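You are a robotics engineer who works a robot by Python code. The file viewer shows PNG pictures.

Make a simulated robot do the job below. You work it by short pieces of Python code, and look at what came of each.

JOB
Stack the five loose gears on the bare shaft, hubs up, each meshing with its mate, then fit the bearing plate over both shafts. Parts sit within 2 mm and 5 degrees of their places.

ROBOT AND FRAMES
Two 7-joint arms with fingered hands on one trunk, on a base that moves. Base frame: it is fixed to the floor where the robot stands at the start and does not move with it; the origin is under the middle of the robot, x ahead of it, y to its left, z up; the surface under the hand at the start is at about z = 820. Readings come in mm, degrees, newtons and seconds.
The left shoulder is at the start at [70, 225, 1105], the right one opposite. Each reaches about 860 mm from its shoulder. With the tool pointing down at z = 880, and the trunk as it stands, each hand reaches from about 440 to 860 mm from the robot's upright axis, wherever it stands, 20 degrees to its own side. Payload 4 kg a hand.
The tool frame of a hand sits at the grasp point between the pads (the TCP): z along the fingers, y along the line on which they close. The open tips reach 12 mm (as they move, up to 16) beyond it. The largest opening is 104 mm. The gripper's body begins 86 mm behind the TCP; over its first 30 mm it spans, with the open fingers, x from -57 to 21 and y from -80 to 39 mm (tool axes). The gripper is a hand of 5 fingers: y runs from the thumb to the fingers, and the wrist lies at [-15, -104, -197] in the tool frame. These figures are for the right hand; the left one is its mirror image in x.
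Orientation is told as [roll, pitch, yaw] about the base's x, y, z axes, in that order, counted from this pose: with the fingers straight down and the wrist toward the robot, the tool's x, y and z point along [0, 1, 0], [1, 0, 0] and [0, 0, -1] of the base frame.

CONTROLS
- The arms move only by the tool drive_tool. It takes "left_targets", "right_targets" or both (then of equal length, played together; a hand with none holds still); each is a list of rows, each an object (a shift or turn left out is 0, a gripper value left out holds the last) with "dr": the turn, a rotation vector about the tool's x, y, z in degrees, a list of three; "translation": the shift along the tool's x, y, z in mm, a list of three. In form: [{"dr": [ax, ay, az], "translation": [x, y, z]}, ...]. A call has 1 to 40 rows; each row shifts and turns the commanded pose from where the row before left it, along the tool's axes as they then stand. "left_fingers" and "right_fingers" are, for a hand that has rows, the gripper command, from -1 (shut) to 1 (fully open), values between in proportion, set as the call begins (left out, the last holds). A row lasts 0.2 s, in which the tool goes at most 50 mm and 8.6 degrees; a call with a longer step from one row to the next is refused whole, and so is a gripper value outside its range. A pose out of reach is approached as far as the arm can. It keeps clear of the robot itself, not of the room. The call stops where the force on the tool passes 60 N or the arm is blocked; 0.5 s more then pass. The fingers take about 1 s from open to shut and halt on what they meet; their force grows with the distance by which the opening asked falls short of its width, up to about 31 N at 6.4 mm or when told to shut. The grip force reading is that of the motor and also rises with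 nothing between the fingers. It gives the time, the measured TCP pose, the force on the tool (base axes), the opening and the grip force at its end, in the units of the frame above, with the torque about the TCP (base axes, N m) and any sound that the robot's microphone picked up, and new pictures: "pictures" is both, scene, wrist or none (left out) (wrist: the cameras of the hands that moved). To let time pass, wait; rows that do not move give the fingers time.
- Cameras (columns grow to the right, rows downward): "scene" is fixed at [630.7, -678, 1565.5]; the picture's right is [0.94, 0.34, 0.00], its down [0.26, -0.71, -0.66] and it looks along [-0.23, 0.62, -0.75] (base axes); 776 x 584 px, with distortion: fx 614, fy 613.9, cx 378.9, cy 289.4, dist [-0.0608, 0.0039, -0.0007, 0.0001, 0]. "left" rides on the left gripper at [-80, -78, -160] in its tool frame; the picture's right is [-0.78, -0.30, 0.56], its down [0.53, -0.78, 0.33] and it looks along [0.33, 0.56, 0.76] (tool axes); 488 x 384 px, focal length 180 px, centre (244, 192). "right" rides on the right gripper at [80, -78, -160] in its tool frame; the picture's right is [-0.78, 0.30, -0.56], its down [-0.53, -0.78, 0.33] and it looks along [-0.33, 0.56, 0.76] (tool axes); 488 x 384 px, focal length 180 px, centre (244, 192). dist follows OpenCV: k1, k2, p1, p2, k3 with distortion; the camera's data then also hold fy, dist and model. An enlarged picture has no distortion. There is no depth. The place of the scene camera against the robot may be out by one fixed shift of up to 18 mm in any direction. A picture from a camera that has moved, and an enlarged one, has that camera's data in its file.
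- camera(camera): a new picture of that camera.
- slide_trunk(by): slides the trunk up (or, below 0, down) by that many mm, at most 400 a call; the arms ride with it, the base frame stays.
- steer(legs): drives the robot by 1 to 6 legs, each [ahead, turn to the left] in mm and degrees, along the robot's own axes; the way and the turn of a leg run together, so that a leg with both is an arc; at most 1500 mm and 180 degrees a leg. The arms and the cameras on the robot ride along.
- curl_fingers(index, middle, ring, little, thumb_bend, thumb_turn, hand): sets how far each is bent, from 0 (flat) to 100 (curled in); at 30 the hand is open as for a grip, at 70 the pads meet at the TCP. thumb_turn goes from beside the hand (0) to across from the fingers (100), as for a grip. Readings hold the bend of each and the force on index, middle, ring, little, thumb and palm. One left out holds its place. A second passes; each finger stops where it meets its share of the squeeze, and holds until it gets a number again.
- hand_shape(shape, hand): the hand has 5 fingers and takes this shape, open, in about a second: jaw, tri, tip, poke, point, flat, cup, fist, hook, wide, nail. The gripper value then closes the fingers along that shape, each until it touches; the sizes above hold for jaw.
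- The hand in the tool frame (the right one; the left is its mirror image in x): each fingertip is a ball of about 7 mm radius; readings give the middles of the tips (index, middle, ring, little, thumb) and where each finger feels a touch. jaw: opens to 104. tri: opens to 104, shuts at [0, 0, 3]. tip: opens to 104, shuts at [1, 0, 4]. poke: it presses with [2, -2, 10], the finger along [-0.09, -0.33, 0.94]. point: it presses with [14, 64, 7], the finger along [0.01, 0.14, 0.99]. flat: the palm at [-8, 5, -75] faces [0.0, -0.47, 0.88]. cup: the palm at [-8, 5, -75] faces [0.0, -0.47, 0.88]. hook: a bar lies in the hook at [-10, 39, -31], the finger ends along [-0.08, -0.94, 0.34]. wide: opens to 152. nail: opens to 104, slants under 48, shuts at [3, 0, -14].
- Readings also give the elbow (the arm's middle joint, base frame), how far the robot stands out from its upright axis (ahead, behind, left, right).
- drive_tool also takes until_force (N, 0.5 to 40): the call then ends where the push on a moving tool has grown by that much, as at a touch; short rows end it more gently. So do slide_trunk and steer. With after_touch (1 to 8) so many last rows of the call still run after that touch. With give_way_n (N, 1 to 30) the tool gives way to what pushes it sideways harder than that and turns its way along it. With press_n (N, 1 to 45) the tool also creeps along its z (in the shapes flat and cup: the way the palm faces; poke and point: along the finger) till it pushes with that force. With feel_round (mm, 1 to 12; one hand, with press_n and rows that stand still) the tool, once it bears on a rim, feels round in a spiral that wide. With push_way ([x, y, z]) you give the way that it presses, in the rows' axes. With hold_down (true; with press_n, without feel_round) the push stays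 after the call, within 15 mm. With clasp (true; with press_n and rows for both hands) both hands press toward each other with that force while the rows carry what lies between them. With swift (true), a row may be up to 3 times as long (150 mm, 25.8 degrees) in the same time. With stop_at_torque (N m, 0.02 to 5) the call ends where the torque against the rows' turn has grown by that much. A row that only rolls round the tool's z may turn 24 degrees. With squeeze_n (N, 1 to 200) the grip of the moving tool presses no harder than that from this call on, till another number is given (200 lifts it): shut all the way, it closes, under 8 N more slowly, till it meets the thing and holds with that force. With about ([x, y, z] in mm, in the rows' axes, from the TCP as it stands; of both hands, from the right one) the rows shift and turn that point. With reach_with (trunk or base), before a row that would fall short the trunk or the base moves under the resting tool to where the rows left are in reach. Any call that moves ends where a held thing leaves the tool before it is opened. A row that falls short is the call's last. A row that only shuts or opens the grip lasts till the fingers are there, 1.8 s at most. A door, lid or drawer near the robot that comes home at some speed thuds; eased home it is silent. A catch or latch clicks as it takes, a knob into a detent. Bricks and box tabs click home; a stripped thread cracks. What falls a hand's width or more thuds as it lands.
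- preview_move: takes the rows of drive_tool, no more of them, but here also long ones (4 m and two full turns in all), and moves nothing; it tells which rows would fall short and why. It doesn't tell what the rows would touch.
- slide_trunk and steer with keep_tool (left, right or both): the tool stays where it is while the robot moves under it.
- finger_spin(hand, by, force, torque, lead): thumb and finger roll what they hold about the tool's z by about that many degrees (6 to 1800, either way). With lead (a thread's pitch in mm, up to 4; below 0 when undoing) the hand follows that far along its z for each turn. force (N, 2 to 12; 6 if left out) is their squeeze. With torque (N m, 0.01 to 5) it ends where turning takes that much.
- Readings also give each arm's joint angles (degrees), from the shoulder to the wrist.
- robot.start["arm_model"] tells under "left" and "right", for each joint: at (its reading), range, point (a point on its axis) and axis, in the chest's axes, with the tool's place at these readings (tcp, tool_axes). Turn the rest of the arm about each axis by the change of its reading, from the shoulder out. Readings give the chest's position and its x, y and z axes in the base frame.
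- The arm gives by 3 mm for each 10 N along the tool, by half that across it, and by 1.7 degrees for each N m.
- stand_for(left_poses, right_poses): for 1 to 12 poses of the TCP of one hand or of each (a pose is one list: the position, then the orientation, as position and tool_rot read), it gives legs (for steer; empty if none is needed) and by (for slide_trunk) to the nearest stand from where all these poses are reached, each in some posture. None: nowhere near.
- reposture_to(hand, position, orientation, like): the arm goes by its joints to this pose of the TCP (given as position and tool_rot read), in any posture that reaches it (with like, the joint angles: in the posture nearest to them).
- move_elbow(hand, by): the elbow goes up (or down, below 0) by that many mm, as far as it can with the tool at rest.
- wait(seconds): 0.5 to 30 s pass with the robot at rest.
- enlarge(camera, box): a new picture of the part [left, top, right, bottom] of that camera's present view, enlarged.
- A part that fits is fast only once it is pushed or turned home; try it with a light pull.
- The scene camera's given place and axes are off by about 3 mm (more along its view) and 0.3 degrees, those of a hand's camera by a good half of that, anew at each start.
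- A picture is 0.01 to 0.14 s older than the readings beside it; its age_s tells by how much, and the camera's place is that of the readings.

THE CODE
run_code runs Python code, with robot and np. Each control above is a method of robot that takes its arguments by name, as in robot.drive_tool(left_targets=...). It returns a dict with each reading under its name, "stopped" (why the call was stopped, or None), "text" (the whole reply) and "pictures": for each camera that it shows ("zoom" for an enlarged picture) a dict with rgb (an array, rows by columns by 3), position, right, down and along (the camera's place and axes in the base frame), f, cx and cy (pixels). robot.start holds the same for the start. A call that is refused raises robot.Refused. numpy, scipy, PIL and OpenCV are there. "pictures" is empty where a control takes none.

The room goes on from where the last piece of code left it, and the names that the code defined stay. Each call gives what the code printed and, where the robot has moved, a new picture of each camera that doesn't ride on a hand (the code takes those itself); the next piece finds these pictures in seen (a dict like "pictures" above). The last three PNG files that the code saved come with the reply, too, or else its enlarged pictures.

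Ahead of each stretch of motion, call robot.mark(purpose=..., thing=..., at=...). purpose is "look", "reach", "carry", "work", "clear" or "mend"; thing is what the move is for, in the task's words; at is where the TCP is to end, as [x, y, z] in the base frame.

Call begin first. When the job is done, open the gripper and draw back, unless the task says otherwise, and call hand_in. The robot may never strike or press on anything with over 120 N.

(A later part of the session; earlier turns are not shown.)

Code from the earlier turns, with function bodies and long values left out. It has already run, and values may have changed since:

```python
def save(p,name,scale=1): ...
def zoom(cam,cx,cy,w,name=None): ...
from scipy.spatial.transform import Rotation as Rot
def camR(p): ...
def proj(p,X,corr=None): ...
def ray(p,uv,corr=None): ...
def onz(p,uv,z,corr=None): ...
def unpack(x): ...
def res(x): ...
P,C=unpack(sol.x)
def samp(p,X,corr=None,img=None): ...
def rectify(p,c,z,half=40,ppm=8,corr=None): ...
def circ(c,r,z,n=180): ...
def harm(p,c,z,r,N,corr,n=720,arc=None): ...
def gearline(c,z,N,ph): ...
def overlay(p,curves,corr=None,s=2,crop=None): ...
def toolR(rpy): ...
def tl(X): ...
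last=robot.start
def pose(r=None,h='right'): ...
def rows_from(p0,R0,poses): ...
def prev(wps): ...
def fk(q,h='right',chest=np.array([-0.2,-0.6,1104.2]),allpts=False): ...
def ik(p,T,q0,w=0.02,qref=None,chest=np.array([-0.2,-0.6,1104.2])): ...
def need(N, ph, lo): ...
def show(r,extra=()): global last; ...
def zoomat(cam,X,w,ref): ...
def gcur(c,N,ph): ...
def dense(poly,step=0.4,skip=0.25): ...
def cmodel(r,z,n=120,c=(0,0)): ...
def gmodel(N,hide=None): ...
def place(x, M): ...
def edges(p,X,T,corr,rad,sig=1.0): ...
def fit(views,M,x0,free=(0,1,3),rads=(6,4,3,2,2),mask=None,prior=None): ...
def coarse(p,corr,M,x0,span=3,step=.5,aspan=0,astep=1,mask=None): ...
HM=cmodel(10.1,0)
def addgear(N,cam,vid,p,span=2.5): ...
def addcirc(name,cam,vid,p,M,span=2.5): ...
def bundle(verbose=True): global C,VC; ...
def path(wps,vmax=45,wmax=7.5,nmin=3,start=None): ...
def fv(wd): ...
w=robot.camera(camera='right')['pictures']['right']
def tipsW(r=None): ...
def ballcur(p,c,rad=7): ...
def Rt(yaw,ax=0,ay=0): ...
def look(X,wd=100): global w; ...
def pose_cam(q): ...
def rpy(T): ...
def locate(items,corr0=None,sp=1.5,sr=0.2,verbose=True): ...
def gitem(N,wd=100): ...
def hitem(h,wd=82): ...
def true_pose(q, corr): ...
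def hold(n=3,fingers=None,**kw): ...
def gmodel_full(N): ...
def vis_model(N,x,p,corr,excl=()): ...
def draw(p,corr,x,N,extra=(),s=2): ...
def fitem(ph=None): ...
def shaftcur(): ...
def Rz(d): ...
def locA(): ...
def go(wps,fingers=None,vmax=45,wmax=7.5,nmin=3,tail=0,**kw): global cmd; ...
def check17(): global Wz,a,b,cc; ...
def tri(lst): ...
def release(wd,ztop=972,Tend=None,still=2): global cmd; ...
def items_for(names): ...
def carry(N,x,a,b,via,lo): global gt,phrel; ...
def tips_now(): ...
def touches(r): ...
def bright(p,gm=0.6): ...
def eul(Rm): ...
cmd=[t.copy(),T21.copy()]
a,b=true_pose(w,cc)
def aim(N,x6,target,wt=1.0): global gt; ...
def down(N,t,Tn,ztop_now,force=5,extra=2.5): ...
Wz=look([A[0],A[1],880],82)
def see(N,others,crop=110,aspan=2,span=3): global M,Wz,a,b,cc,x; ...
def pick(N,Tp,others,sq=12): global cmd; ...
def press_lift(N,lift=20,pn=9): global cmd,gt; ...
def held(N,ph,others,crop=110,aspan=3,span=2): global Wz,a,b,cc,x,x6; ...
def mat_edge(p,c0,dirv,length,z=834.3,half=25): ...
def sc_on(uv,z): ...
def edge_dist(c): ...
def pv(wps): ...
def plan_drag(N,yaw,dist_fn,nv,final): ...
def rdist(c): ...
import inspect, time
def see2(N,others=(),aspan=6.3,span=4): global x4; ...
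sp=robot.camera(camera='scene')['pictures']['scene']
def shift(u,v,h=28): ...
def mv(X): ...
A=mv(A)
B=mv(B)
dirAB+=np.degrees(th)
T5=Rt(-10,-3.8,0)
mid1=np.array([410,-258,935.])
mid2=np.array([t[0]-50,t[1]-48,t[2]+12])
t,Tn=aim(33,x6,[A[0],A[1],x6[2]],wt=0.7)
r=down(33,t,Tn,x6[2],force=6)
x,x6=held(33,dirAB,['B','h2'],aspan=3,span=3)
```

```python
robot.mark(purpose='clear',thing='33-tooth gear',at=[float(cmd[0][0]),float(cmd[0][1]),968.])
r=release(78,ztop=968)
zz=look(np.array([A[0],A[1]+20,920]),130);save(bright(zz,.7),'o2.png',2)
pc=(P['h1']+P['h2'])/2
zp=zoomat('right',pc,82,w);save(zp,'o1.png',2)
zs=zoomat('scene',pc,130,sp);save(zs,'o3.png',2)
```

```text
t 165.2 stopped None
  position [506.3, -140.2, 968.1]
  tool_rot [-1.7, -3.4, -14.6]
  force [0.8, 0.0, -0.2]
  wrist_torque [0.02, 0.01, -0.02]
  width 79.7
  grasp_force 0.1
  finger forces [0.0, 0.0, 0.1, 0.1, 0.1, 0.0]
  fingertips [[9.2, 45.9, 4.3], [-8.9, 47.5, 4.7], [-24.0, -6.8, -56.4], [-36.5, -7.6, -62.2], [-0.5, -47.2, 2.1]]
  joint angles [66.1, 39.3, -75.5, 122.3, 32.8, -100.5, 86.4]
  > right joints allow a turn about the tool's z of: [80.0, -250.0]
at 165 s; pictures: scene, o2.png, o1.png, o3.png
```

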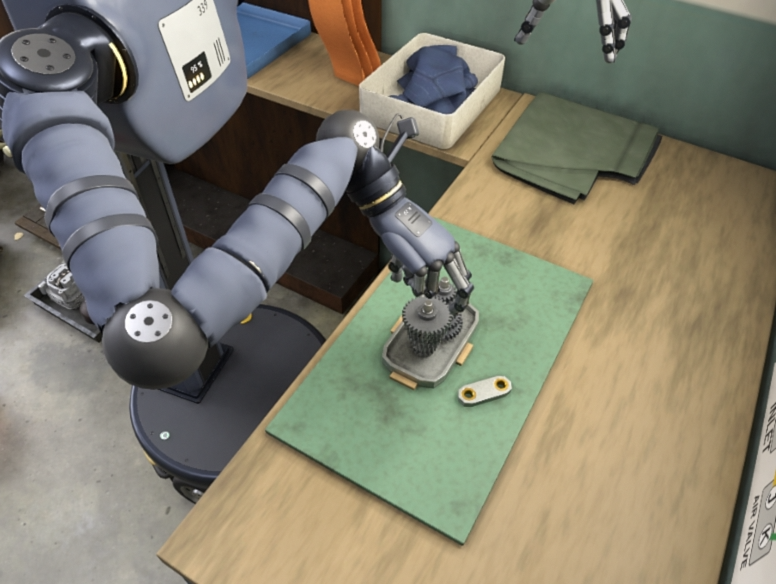

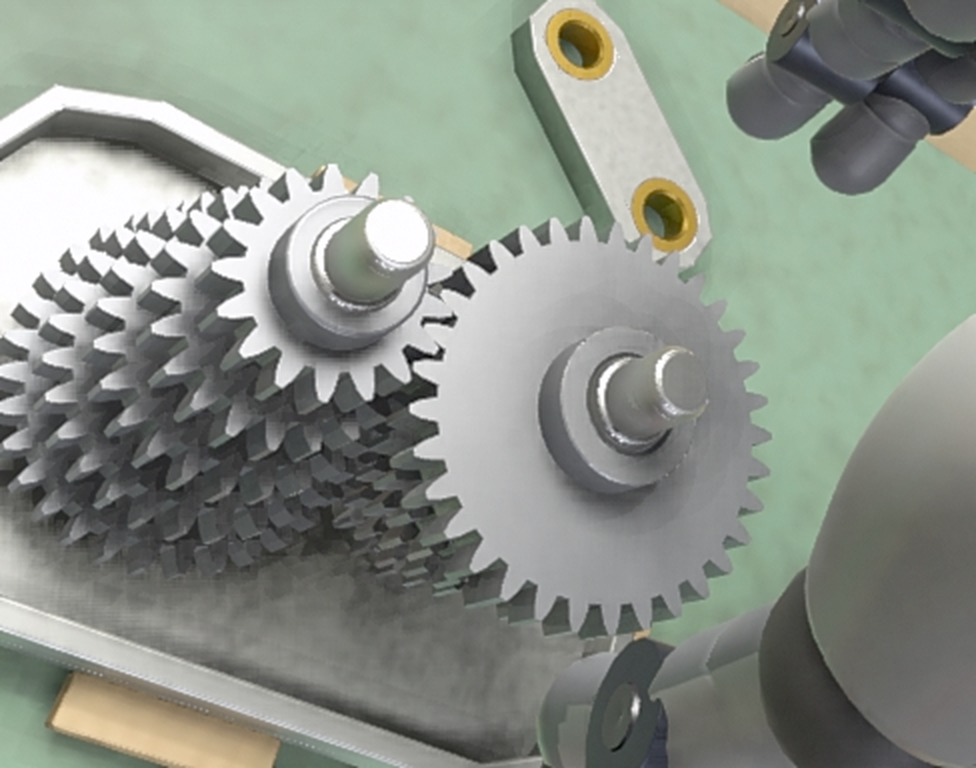

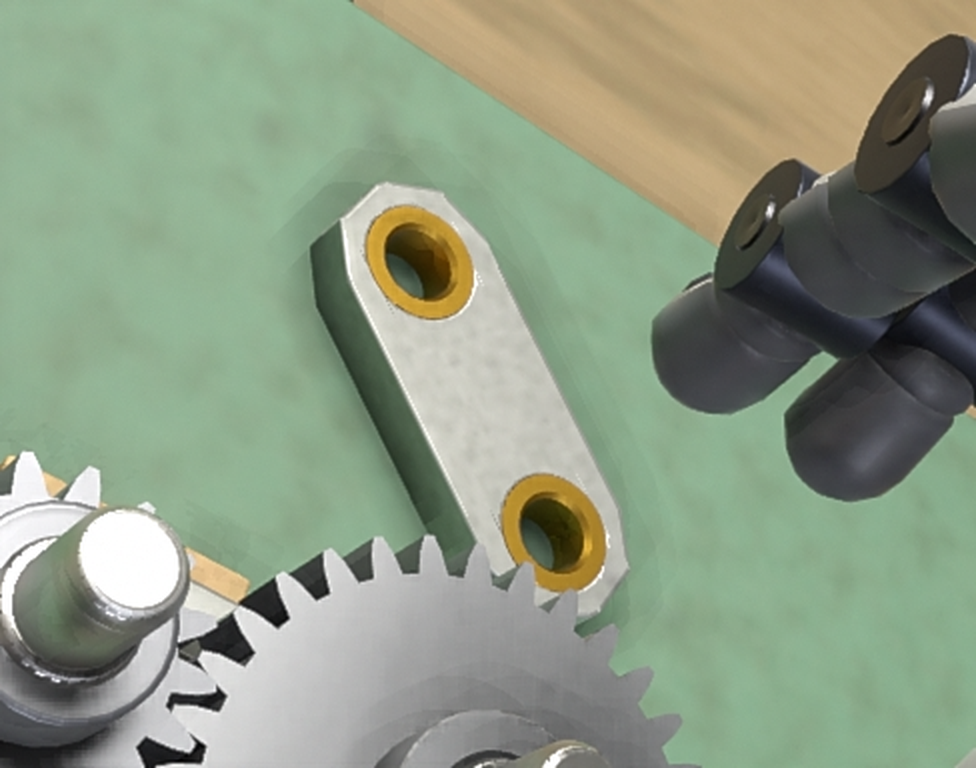

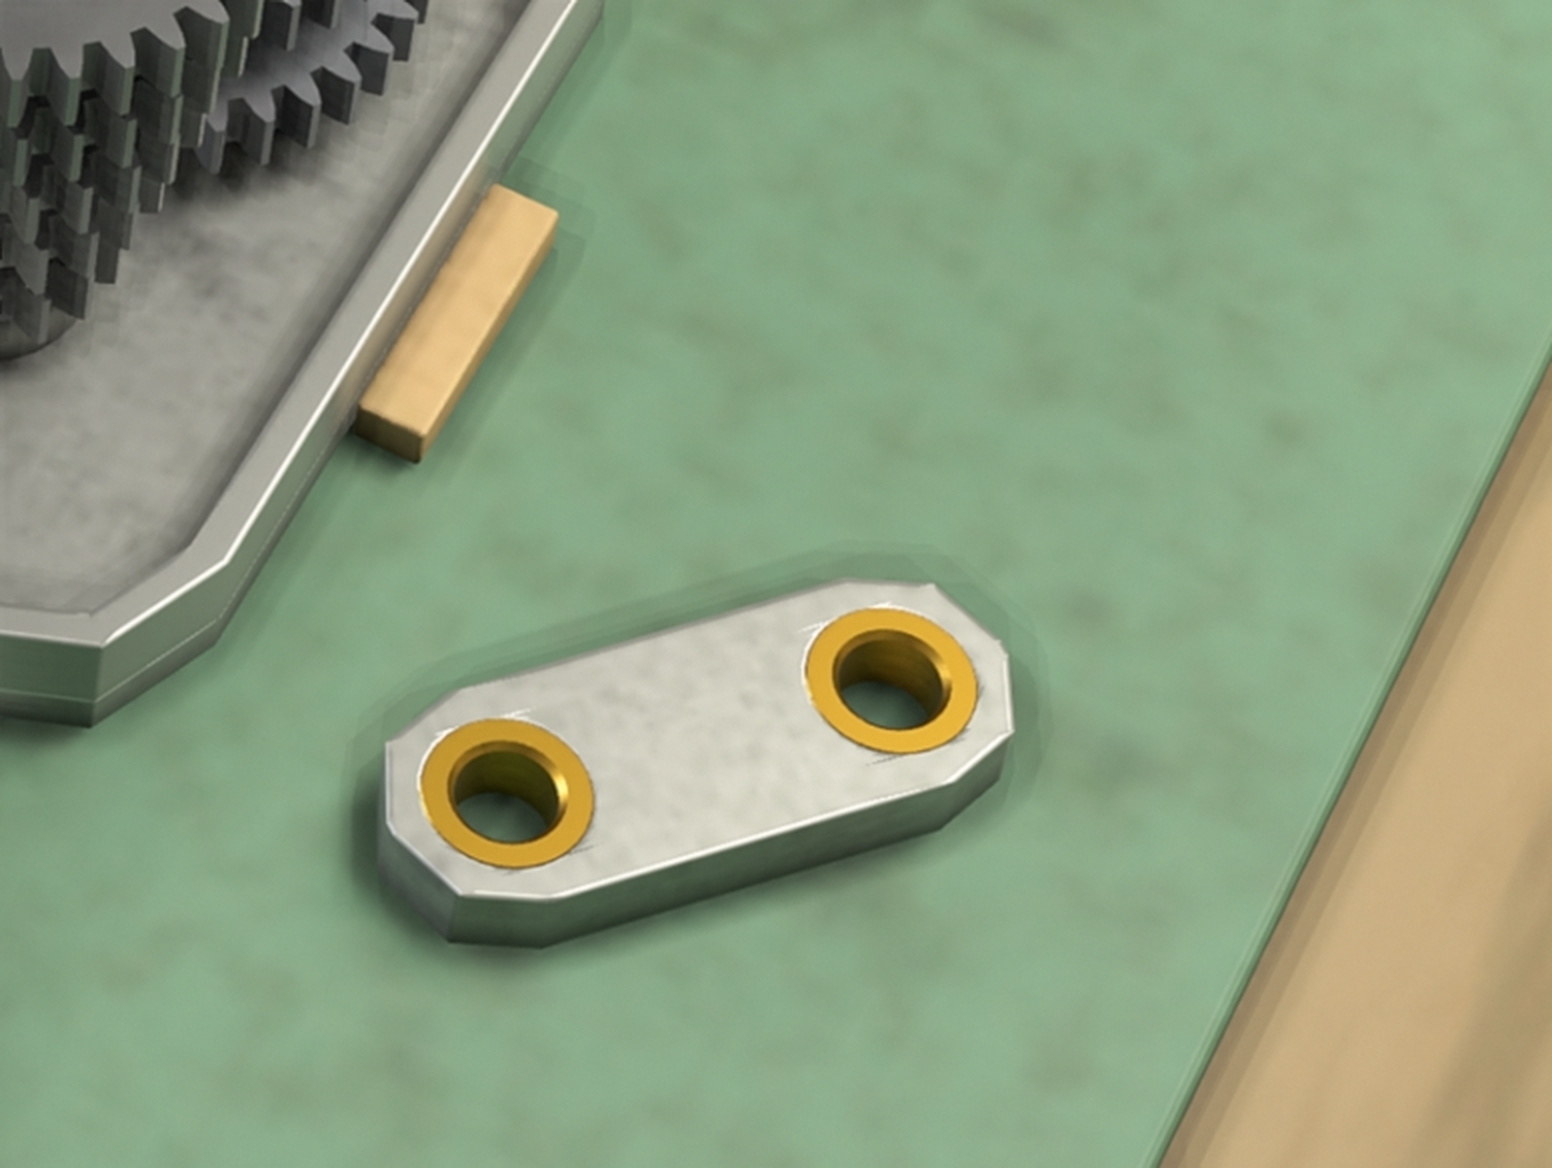

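```python
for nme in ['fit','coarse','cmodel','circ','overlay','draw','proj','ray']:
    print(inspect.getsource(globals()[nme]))
print(type(HM),[np.shape(h) for h in HM] if isinstance(HM,(list,tuple)) else np.shape(HM))
top=[(458,688),(386,744),(387,822),(462,895),(552,897),(950,783),(1012,731),(1003,643),(932,585),(848,580)]
f_=lambda q,z: onz(zs,(np.array(q)+.5)/2-.5,z,C['s'])
h1=f_((508,793),845.2);h2=f_((891,680),845.2);print(h1,h2,np.linalg.norm(h2-h1),P['h1'],P['h2'])
ex=(h2-h1)/np.linalg.norm(h2-h1);ey=np.cross([0,0,1],ex);c_=(h1+h2)/2
for q in top: X=f_(q,845.2)-c_;print(round(X@ex,1),round(X@ey,1))
for qt,qb in [((462,895),(449,942)),((552,897),(541,947)),((950,783),(940,829)),((1012,731),(998,779))]:
    Xt=f_(qt,845.2);zz_=np.arange(828,842,.1);d=[np.linalg.norm((f_(qb,z)-Xt)[:2]) for z in zz_];print('bottom z',zz_[np.argmin(d)],min(d))
```

```text
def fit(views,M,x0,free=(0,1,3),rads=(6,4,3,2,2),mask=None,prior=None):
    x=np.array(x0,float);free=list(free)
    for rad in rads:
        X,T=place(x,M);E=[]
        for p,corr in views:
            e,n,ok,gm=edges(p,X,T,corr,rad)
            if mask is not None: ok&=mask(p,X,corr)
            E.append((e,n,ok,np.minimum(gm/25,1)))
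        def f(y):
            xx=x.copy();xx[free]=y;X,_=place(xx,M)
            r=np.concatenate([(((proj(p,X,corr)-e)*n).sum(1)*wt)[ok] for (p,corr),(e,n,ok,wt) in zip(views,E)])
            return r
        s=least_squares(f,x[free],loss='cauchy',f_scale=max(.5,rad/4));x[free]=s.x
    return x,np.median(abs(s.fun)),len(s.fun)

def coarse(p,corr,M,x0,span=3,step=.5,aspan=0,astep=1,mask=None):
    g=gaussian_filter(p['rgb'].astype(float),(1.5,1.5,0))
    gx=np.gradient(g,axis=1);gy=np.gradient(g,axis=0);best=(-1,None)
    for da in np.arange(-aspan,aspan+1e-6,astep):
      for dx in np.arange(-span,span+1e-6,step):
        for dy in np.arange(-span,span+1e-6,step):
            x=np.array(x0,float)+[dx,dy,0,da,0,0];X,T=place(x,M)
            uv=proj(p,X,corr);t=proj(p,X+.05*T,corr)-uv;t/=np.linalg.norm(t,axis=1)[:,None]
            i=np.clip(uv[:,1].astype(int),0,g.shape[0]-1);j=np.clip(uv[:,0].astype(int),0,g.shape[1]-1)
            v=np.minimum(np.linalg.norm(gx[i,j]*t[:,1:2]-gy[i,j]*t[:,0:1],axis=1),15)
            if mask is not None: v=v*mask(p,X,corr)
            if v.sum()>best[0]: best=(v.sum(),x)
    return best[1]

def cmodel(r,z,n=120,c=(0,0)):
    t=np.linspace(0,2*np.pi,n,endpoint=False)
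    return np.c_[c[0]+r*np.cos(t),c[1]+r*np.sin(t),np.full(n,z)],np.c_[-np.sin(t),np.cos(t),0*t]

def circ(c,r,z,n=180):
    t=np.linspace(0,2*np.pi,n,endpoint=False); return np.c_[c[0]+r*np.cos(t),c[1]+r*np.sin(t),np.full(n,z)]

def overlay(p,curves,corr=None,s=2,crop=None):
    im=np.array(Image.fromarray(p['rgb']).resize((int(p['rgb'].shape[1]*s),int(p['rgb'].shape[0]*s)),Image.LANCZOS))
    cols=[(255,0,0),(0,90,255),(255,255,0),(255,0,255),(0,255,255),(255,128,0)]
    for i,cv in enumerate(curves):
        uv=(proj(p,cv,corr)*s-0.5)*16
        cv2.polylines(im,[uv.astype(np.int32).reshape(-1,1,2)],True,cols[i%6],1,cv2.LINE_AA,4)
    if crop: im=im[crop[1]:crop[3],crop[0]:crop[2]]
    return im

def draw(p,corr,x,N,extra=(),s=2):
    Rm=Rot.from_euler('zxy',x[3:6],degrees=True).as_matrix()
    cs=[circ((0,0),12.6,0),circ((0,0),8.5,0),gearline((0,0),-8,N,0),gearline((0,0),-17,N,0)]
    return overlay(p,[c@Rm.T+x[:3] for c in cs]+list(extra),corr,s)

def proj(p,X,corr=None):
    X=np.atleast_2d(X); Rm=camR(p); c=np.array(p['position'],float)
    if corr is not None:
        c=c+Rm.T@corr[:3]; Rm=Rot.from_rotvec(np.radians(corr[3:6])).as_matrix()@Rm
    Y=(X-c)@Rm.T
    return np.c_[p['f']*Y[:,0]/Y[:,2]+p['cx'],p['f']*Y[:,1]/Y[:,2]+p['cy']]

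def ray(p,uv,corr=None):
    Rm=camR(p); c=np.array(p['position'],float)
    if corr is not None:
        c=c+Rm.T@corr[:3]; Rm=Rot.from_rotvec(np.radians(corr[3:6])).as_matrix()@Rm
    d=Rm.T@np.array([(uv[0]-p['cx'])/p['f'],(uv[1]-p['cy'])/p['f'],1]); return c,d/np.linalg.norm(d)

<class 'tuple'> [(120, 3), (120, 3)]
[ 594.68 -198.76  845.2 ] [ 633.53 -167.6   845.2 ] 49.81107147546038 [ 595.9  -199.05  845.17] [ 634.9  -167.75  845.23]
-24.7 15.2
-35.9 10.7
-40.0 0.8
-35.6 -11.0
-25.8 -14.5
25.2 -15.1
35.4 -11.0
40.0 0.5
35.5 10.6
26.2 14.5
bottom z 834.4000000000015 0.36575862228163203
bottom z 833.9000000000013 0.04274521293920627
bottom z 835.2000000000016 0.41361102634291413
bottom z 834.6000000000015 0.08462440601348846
at 165 s; pictures: none, as the robot has not moved
```

```python
def seg(p,q,n):
    p=np.array(p,float);q=np.array(q,float);s=np.linspace(.08,.92,n)[:,None];d=(q-p)/np.linalg.norm(q-p)
    return p+s*(q-p),np.tile(d,(n,1))
k=15*np.sqrt(.5)
PV=np.array([[-25,15],[-25-k,k],[-40,0],[-25-k,-k],[-25,-15],[25,-15],[25+k,-k],[40,0],[25+k,k],[25,15]])
def pmodel(out=True):
    parts=[cmodel(10.1,0,80,(-25,0)),cmodel(10.1,0,80,(25,0))]
    if out:
        for i in range(10):
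            p_,q_=np.r_[PV[i],-.3],np.r_[PV[(i+1)%10],-.3];parts.append(seg(p_,q_,int(np.linalg.norm(q_-p_)*1.2)))
    return np.vstack([a_ for a_,_ in parts]),np.vstack([b_ for _,b_ in parts])
PM=pmodel();PM0=pmodel(False)
def pdraw(p,corr,x,extra=()):
    Rm=Rot.from_euler('zxy',x[3:6],degrees=True).as_matrix()
    cs=[circ((-25,0),10.1,0),circ((25,0),10.1,0),np.c_[PV,np.full(10,-.3)],np.c_[PV,np.full(10,-10.8)],circ((-25,0),6.3,-10.8),circ((25,0),6.3,-10.8)]
    return overlay(p,[c@Rm.T+x[:3] for c in cs]+list(extra),corr,2)
its=items_for(['B','h2']);cc=locate(its)
ang=np.degrees(np.arctan2(*(P['h2']-P['h1'])[1::-1]))
xp,m,n=fit([(zp,cc)],PM0,np.r_[pc,ang,0,0],rads=(4,3,2,2));print(xp,m,n)
save(pdraw(zp,cc,xp),'o1.png')
yawP=xp[3]-90
Tp=Rt(yawP,-1.5,0)
for nme,X in dict(A=A,B=B,g33=np.r_[A[:2],925]).items(): print(nme,Tp.T@(X-np.r_[xp[:2],844]))
print(pv([([570,-165,965],Rt(-35,-2.5,0)),(np.r_[xp[:2],915],Tp),(np.r_[xp[:2],844],Tp),(np.r_[xp[:2],940],Tp),([570,-150,972],Rt(-30,-1.5,0)),([517,-120,962],Rt(-10,-1.5,0)),([517,-120,942],Rt(-10,-1.5,0))]))
q=np.array(last['right_joint angles'])
ch=np.array(last['chest position'])
for p_,T_ in [([570,-165,965],Rt(-35,-2.5,0)),(np.r_[xp[:2],915],Tp),(np.r_[xp[:2],844],Tp)]:
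    q,er=ik(np.array(p_,float),T_,q,chest=ch);print(np.round(q),round(er,2))
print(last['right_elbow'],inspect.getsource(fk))
```

```text
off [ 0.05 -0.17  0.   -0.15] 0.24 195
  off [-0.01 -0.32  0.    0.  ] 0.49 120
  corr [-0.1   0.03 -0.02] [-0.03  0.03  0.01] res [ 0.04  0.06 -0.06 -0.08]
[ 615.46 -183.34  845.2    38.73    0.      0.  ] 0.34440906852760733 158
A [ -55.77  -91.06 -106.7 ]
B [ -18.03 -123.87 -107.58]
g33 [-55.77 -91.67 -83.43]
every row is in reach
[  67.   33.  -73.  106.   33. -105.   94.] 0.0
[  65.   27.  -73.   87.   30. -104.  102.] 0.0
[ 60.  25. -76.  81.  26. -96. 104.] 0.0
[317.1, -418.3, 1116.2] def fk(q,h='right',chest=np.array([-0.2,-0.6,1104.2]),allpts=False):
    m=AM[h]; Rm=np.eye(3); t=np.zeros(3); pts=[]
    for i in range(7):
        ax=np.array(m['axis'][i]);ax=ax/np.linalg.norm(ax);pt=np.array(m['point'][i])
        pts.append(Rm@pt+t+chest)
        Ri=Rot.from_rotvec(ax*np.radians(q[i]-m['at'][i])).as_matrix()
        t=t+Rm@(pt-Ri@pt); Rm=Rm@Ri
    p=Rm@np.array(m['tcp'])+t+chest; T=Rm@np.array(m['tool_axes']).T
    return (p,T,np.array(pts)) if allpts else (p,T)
at 165 s; pictures: scene, o1.png
```

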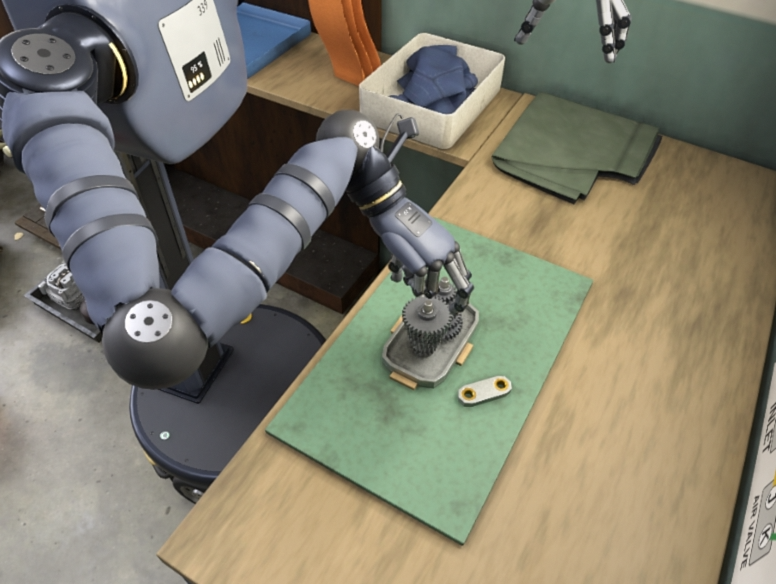

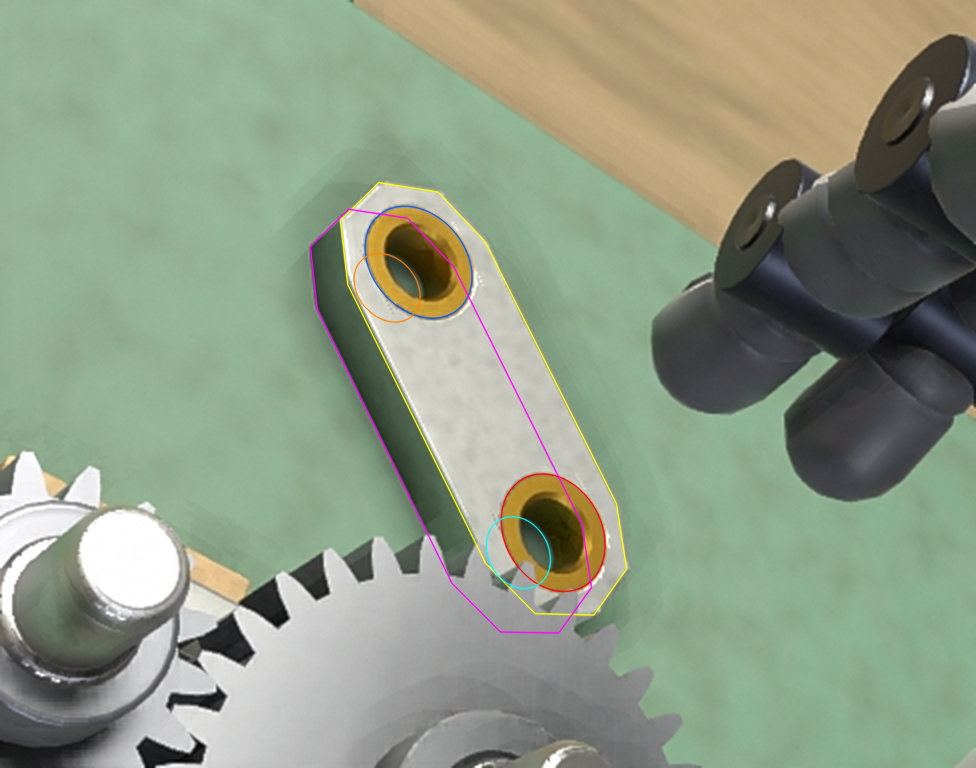

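```python
off=Tp@np.array([0.8,1.2,0])
p0=np.r_[(xp[:3]-off)[:2]-[-0.8,1.4],872]
robot.mark(purpose='reach',thing='bearing plate',at=[float(p0[0]),float(p0[1]),844.])
r=go([([570,-166,966],Rt(-35,-2.5,0)),(p0+[-2,0.5,50],Tp),(p0,Tp)],fingers=fv(43),vmax=26)
def seeP(x0,others=(),M=None,span=3,aspan=2,free=(0,1,2,3)):
    global Wz,cc,a,b
    M=PM0 if M is None else M
    Wz=look(np.array(x0[:3])-[0,0,3],125)
    its=items_for(others);cc=locate(its) if len(its)>=2 else C['r']
    a,b=true_pose(w,cc);print('hand',a,rpy(b),'cmd',cmd[0],rpy(cmd[1]))
    Wb=bright(Wz,.8)
    x1=coarse(Wb,cc,M,x0,span=span,aspan=aspan)
    x,m,n=fit([(Wb,cc)],M,x1,free=free,rads=(4,3,2,2));print('plate',x,round(m,2),n,'in tool',b.T@(x[:3]-a))
    save(w,'w.png',2);save(pdraw(Wb,cc,x),'o1.png');return x
x=seeP(xp)
zs=zoomat('scene',np.array([550,-150,920.]),200,sp);save(zs,'o3.png',1.5)
```

```text
t 167.9 stopped None
  position [612.9, -182.9, 870.7]
  tool_rot [0.0, -1.6, -51.2]
  force [0.1, -0.3, 0.0]
  wrist_torque [0.0, 0.01, 0.01]
  width 42.8
  grasp_force 0.1
  finger forces [0.0, 0.1, 0.1, 0.0, 0.1, 0.1]
  fingertips [[8.5, 28.7, 4.6], [-9.1, 28.4, 3.8], [-24.9, -7.1, -54.8], [-37.1, -7.8, -61.6], [0.2, -30.0, 2.9]]
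  joint angles [61.4, 25.7, -75.0, 84.2, 27.0, -99.3, 103.6]
  > right joints allow a turn about the tool's z of: [90.0, -180.0]
   []
hand [ 613.45 -181.78  869.54] [ -0.01  -1.62 -51.13] cmd [ 614.88 -184.3   872.  ] [ -0.    -1.5  -51.27]
plate [ 615.91 -184.14  844.93   38.74    0.      0.  ] 0.25 160 in tool [ 0.44  2.68 24.7 ]
at 168 s; pictures: scene, w.png, o1.png, o3.png
```

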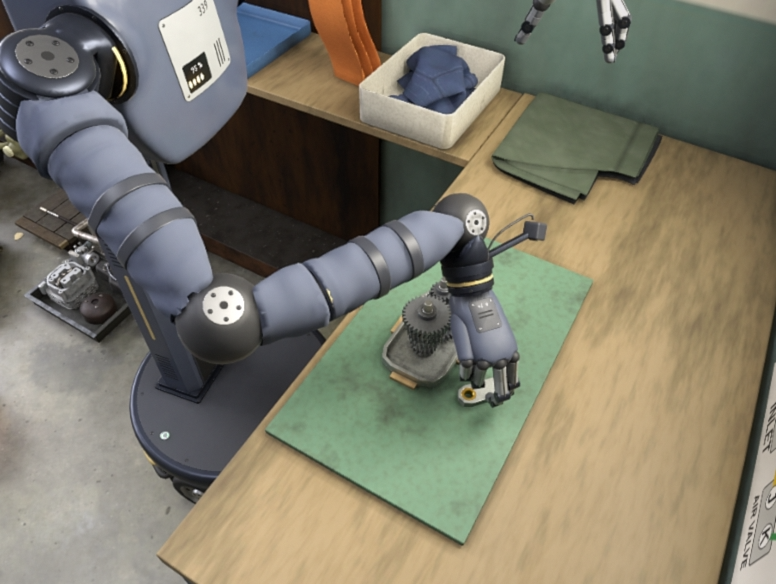

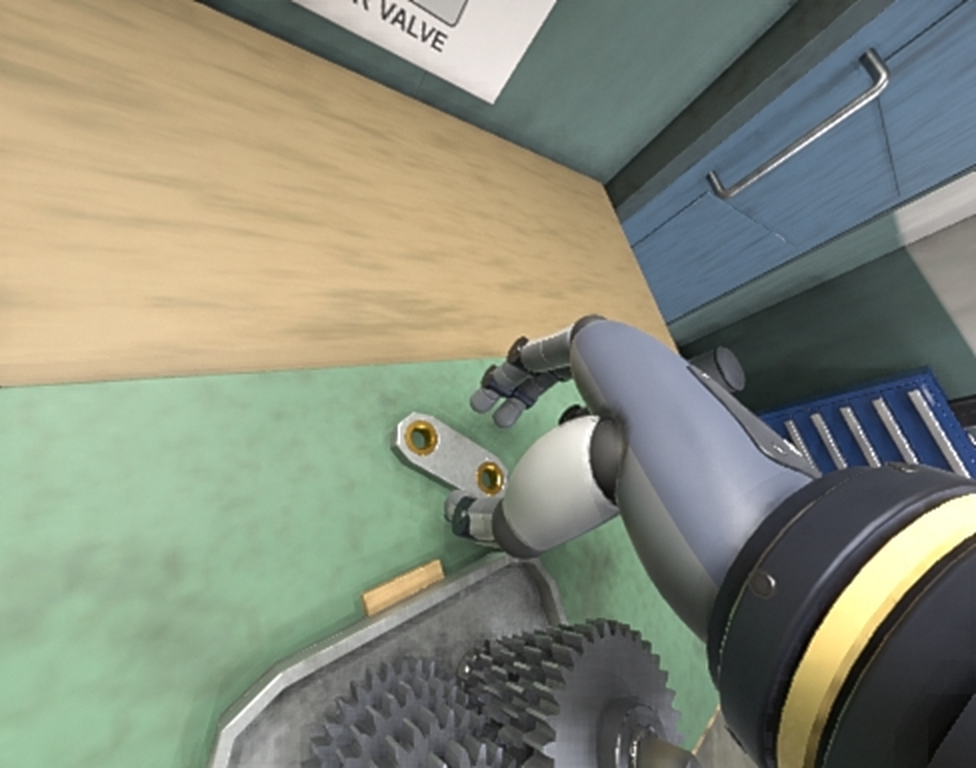

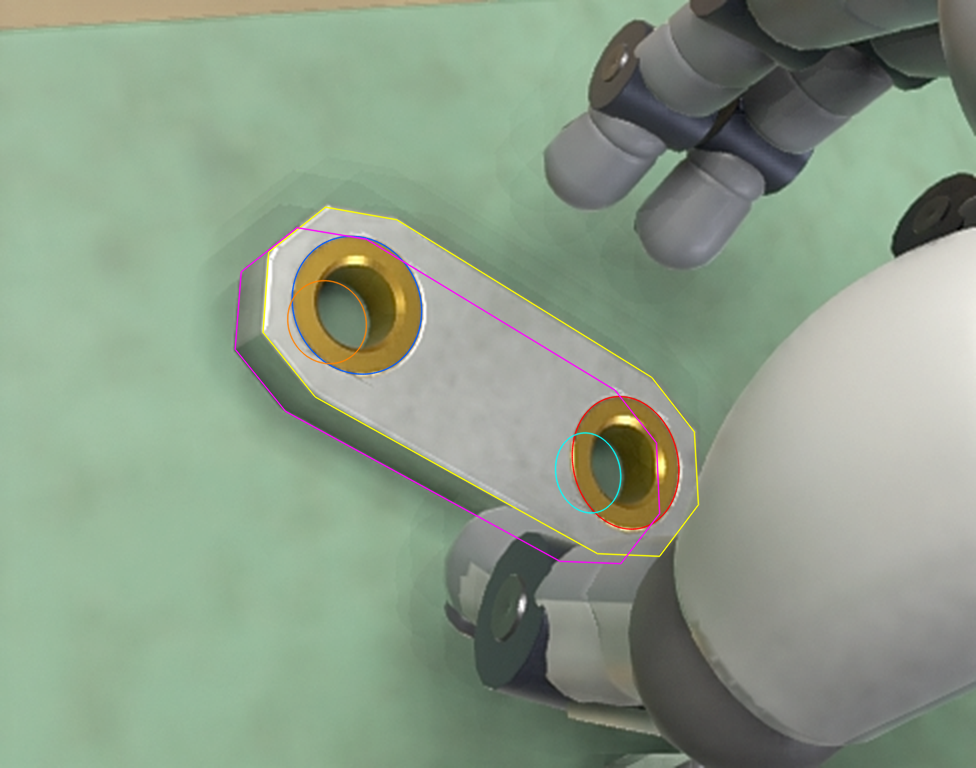

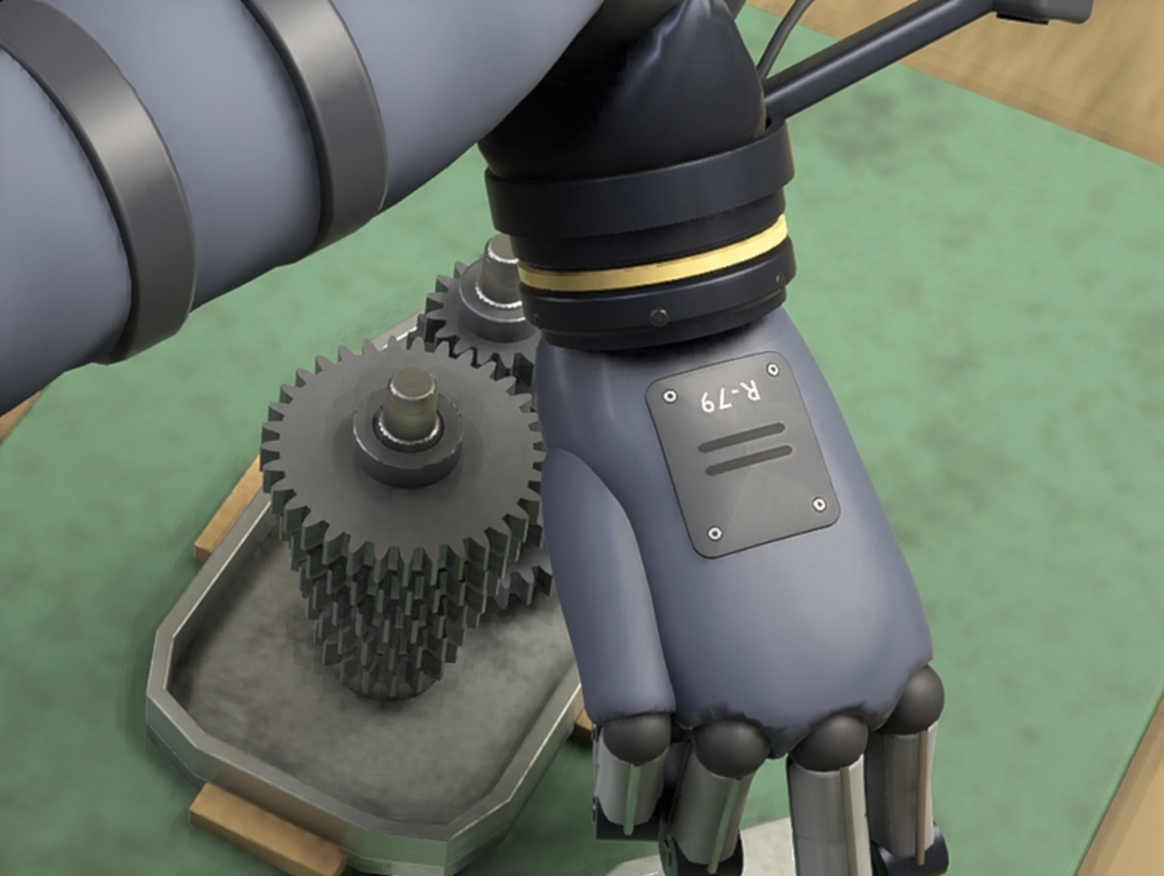

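```python
Th=Rt(yawP,0,0)
dd=Th.T@(x[:3]-a);print(dd)
p1=cmd[0]+Th@np.array([dd[0]-0.6,dd[1]-1.0,dd[2]+1.3])
r=go([(p1+[0,0,8],Tp),(p1,Tp)],vmax=7,until_force=3)
x=seeP(x)
```

```text
[ 0.45  3.38 24.61]
t 169.6 stopped None
  position [616.6, -186.0, 844.7]
  tool_rot [0.1, -1.6, -51.2]
  force [-0.3, -0.1, 1.6]
  wrist_torque [0.01, 0.02, 0.01]
  width 42.6
  grasp_force 0.0
  finger forces [0.0, 0.0, 0.0, 0.1, 1.1, 0.1]
  fingertips [[8.5, 28.7, 4.6], [-9.1, 28.4, 3.8], [-24.9, -7.1, -54.8], [-37.1, -7.8, -61.6], [0.2, -28.9, 2.5]]
  joint angles [59.4, 24.9, -75.6, 81.0, 25.3, -96.0, 103.9]
  > right joints allow a turn about the tool's z of: [80.0, -170.0]
   ['right_touch: [-, -, -, -, [3.2, -32.6, 12.6]]']
hand [ 616.16 -182.63  844.44] [ -0.04  -1.52 -51.1 ] cmd [ 616.25 -186.25  846.09] [  0.    -1.5  -51.27]
plate [ 615.59 -182.5   845.69   38.8     0.      0.  ] 0.24 114 in tool [-0.36 -0.42 -1.25]
at 170 s; pictures: scene, w.png, o1.png
```

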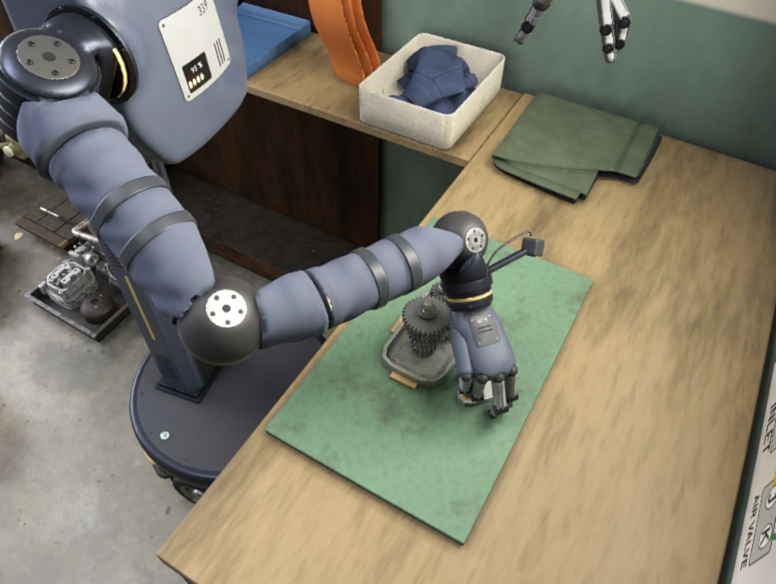

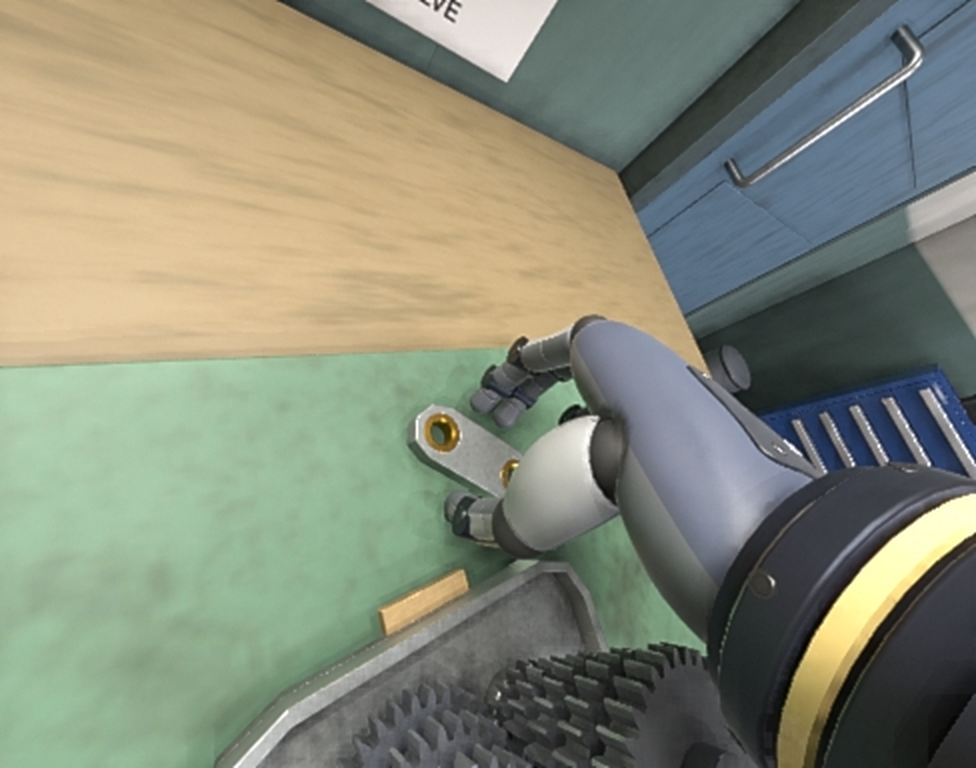

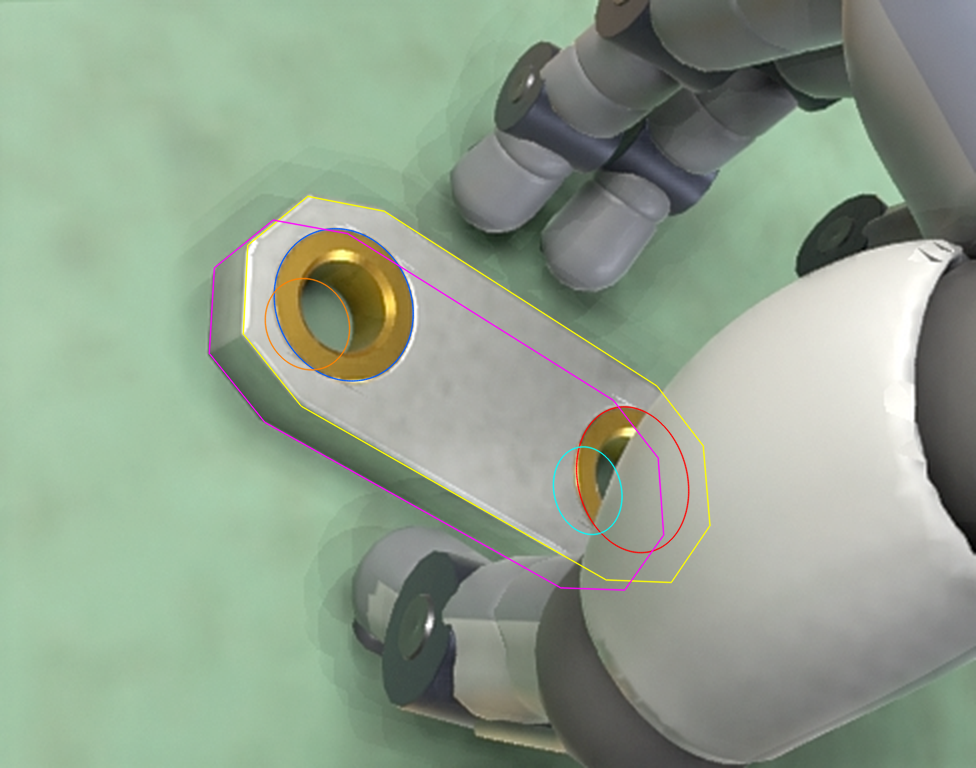

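```python
r=hold(6,fingers=-1,squeeze_n=6);touches(r)
x=seeP(x,M=PM,span=2)
```

```text
t 171.6 stopped None
  position [617.0, -185.4, 845.6]
  tool_rot [0.1, -1.6, -51.2]
  force [-0.2, 1.8, 2.0]
  wrist_torque [0.03, 0.01, 0.0]
  width 24.2
  grasp_force 6.2
  finger forces [3.1, 2.3, 0.0, 0.0, 7.0, 0.1]
  fingertips [[8.4, 16.9, 3.8], [-8.4, 17.3, 4.4], [-25.0, -7.1, -63.5], [-35.5, -7.4, -68.4], [-0.9, -24.0, 3.4]]
  joint angles [59.4, 24.9, -75.6, 81.0, 25.4, -96.0, 103.9]
  > right joints allow a turn about the tool's z of: [80.0, -170.0]
    ['right_touch: [[8.3, 12.0, 4.0], [-9.1, 12.1, 3.8], -, -, [0.8, -20.6, 4.3]]'] [62.0, 62.0, 100.0, 100.0, 58.0, 100.0]
hand [ 615.83 -181.95  844.51] [ -0.02  -1.45 -51.07] cmd [ 616.25 -186.25  846.09] [  0.    -1.5  -51.27]
plate [ 614.02 -180.99  845.44   40.17    0.      0.  ] 0.25 253 in tool [-0.81 -1.86 -0.97]
at 172 s; pictures: scene, w.png, o1.png
```

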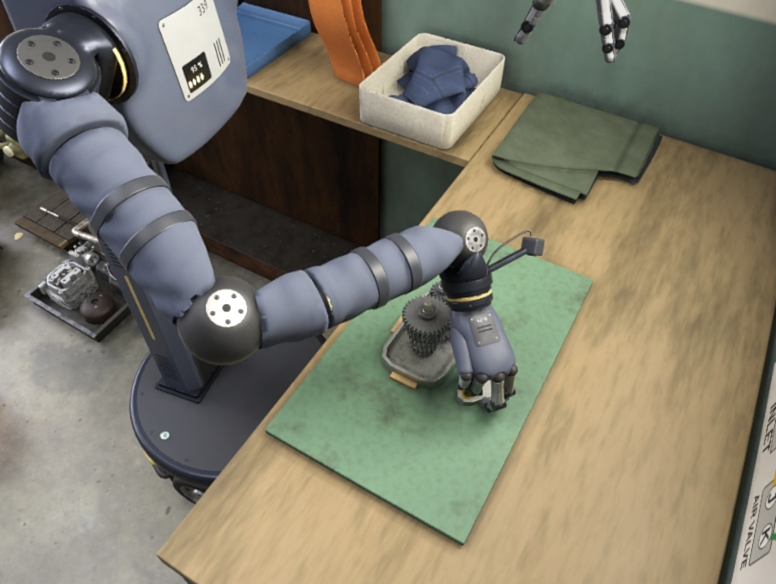

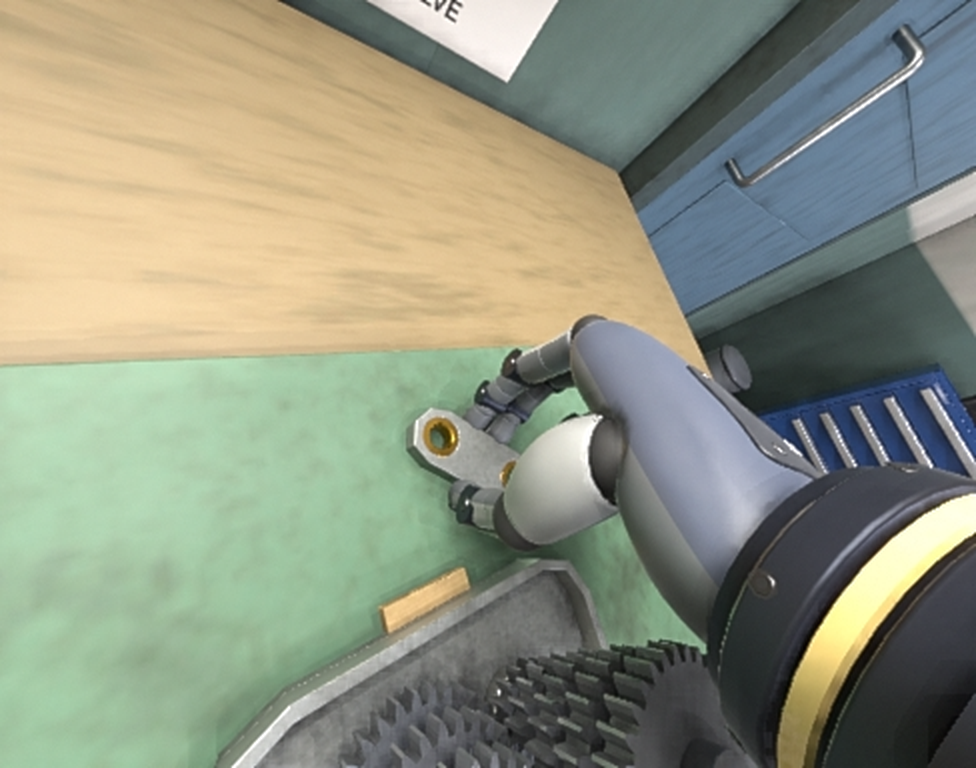

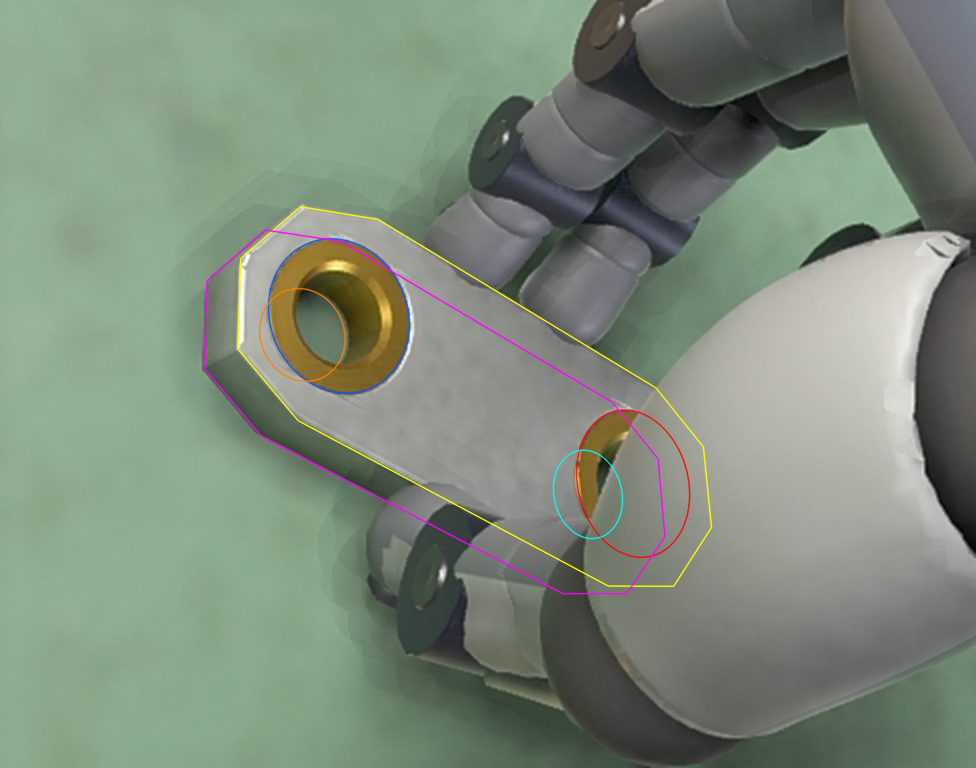

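```python
r=hold(3,fingers=-1,squeeze_n=11);touches(r)
ff=r['right_finger forces']
if r['right_width']>18 and ff[4]>7:
    robot.mark(purpose='carry',thing='bearing plate',at=[float((A[0]+B[0])/2),float((A[1]+B[1])/2),944.])
    r=go([(cmd[0]+[0,0,22],Tp)],vmax=6,nmin=5);touches(r)
    x=seeP(x+[0,0,22,0,0,0],M=PM,span=2,free=range(6))
```

```text
t 172.4 stopped None
  position [617.1, -185.2, 845.6]
  tool_rot [0.1, -1.4, -50.9]
  force [0.1, 0.5, 1.3]
  wrist_torque [0.08, 0.01, 0.0]
  width 22.9
  grasp_force 11.0
  finger forces [5.4, 4.9, 0.0, 0.0, 12.1, 0.1]
  fingertips [[8.5, 17.4, 4.0], [-8.4, 17.3, 4.4], [-25.3, -5.2, -65.9], [-36.9, -6.3, -70.3], [-0.6, -23.1, 2.9]]
  joint angles [59.4, 24.9, -75.5, 81.0, 25.4, -96.0, 103.9]
  > right joints allow a turn about the tool's z of: [80.0, -170.0]
    ['right_touch: [[7.5, 11.5, 3.9], [-8.3, 11.5, 3.4], -, -, [0.1, -19.5, 4.8]]'] [62.0, 63.0, 100.0, 100.0, 59.0, 100.0]
t 173.7 stopped None
  position [616.6, -185.3, 868.1]
  tool_rot [0.1, -1.7, -51.1]
  force [0.2, -0.8, -0.9]
  wrist_torque [0.02, 0.03, 0.01]
  width 22.7
  grasp_force 11.0
  finger forces [6.3, 5.2, 0.0, 0.0, 11.2, 0.0]
  fingertips [[8.5, 17.4, 4.0], [-8.4, 17.3, 4.4], [-25.3, -5.2, -65.9], [-36.9, -6.3, -70.3], [-1.2, -22.1, 2.1]]
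  joint angles [60.7, 25.6, -74.2, 83.4, 26.3, -98.7, 102.9]
  > right joints allow a turn about the tool's z of: [80.0, -180.0]
   ['right_touch: [[9.6, 12.0, 3.6], [-9.6, 12.0, 3.6], -, -, [0.0, -18.0, 3.4]]']
    ['right_touch: [[9.6, 12.0, 3.6], [-9.6, 12.0, 3.6], -, -, [0.0, -18.0, 3.4]]'] [62.0, 62.0, 100.0, 100.0, 59.0, 100.0]
hand [ 617.25 -182.55  866.89] [  0.13  -1.57 -51.14] cmd [ 616.25 -186.25  868.09] [  0.    -1.5  -51.27]
plate [ 615.4  -181.36  868.67   40.75    0.7     1.24] 0.25 252 in tool [-0.69 -2.03 -1.84]
at 174 s; pictures: scene, w.png, o1.png
```

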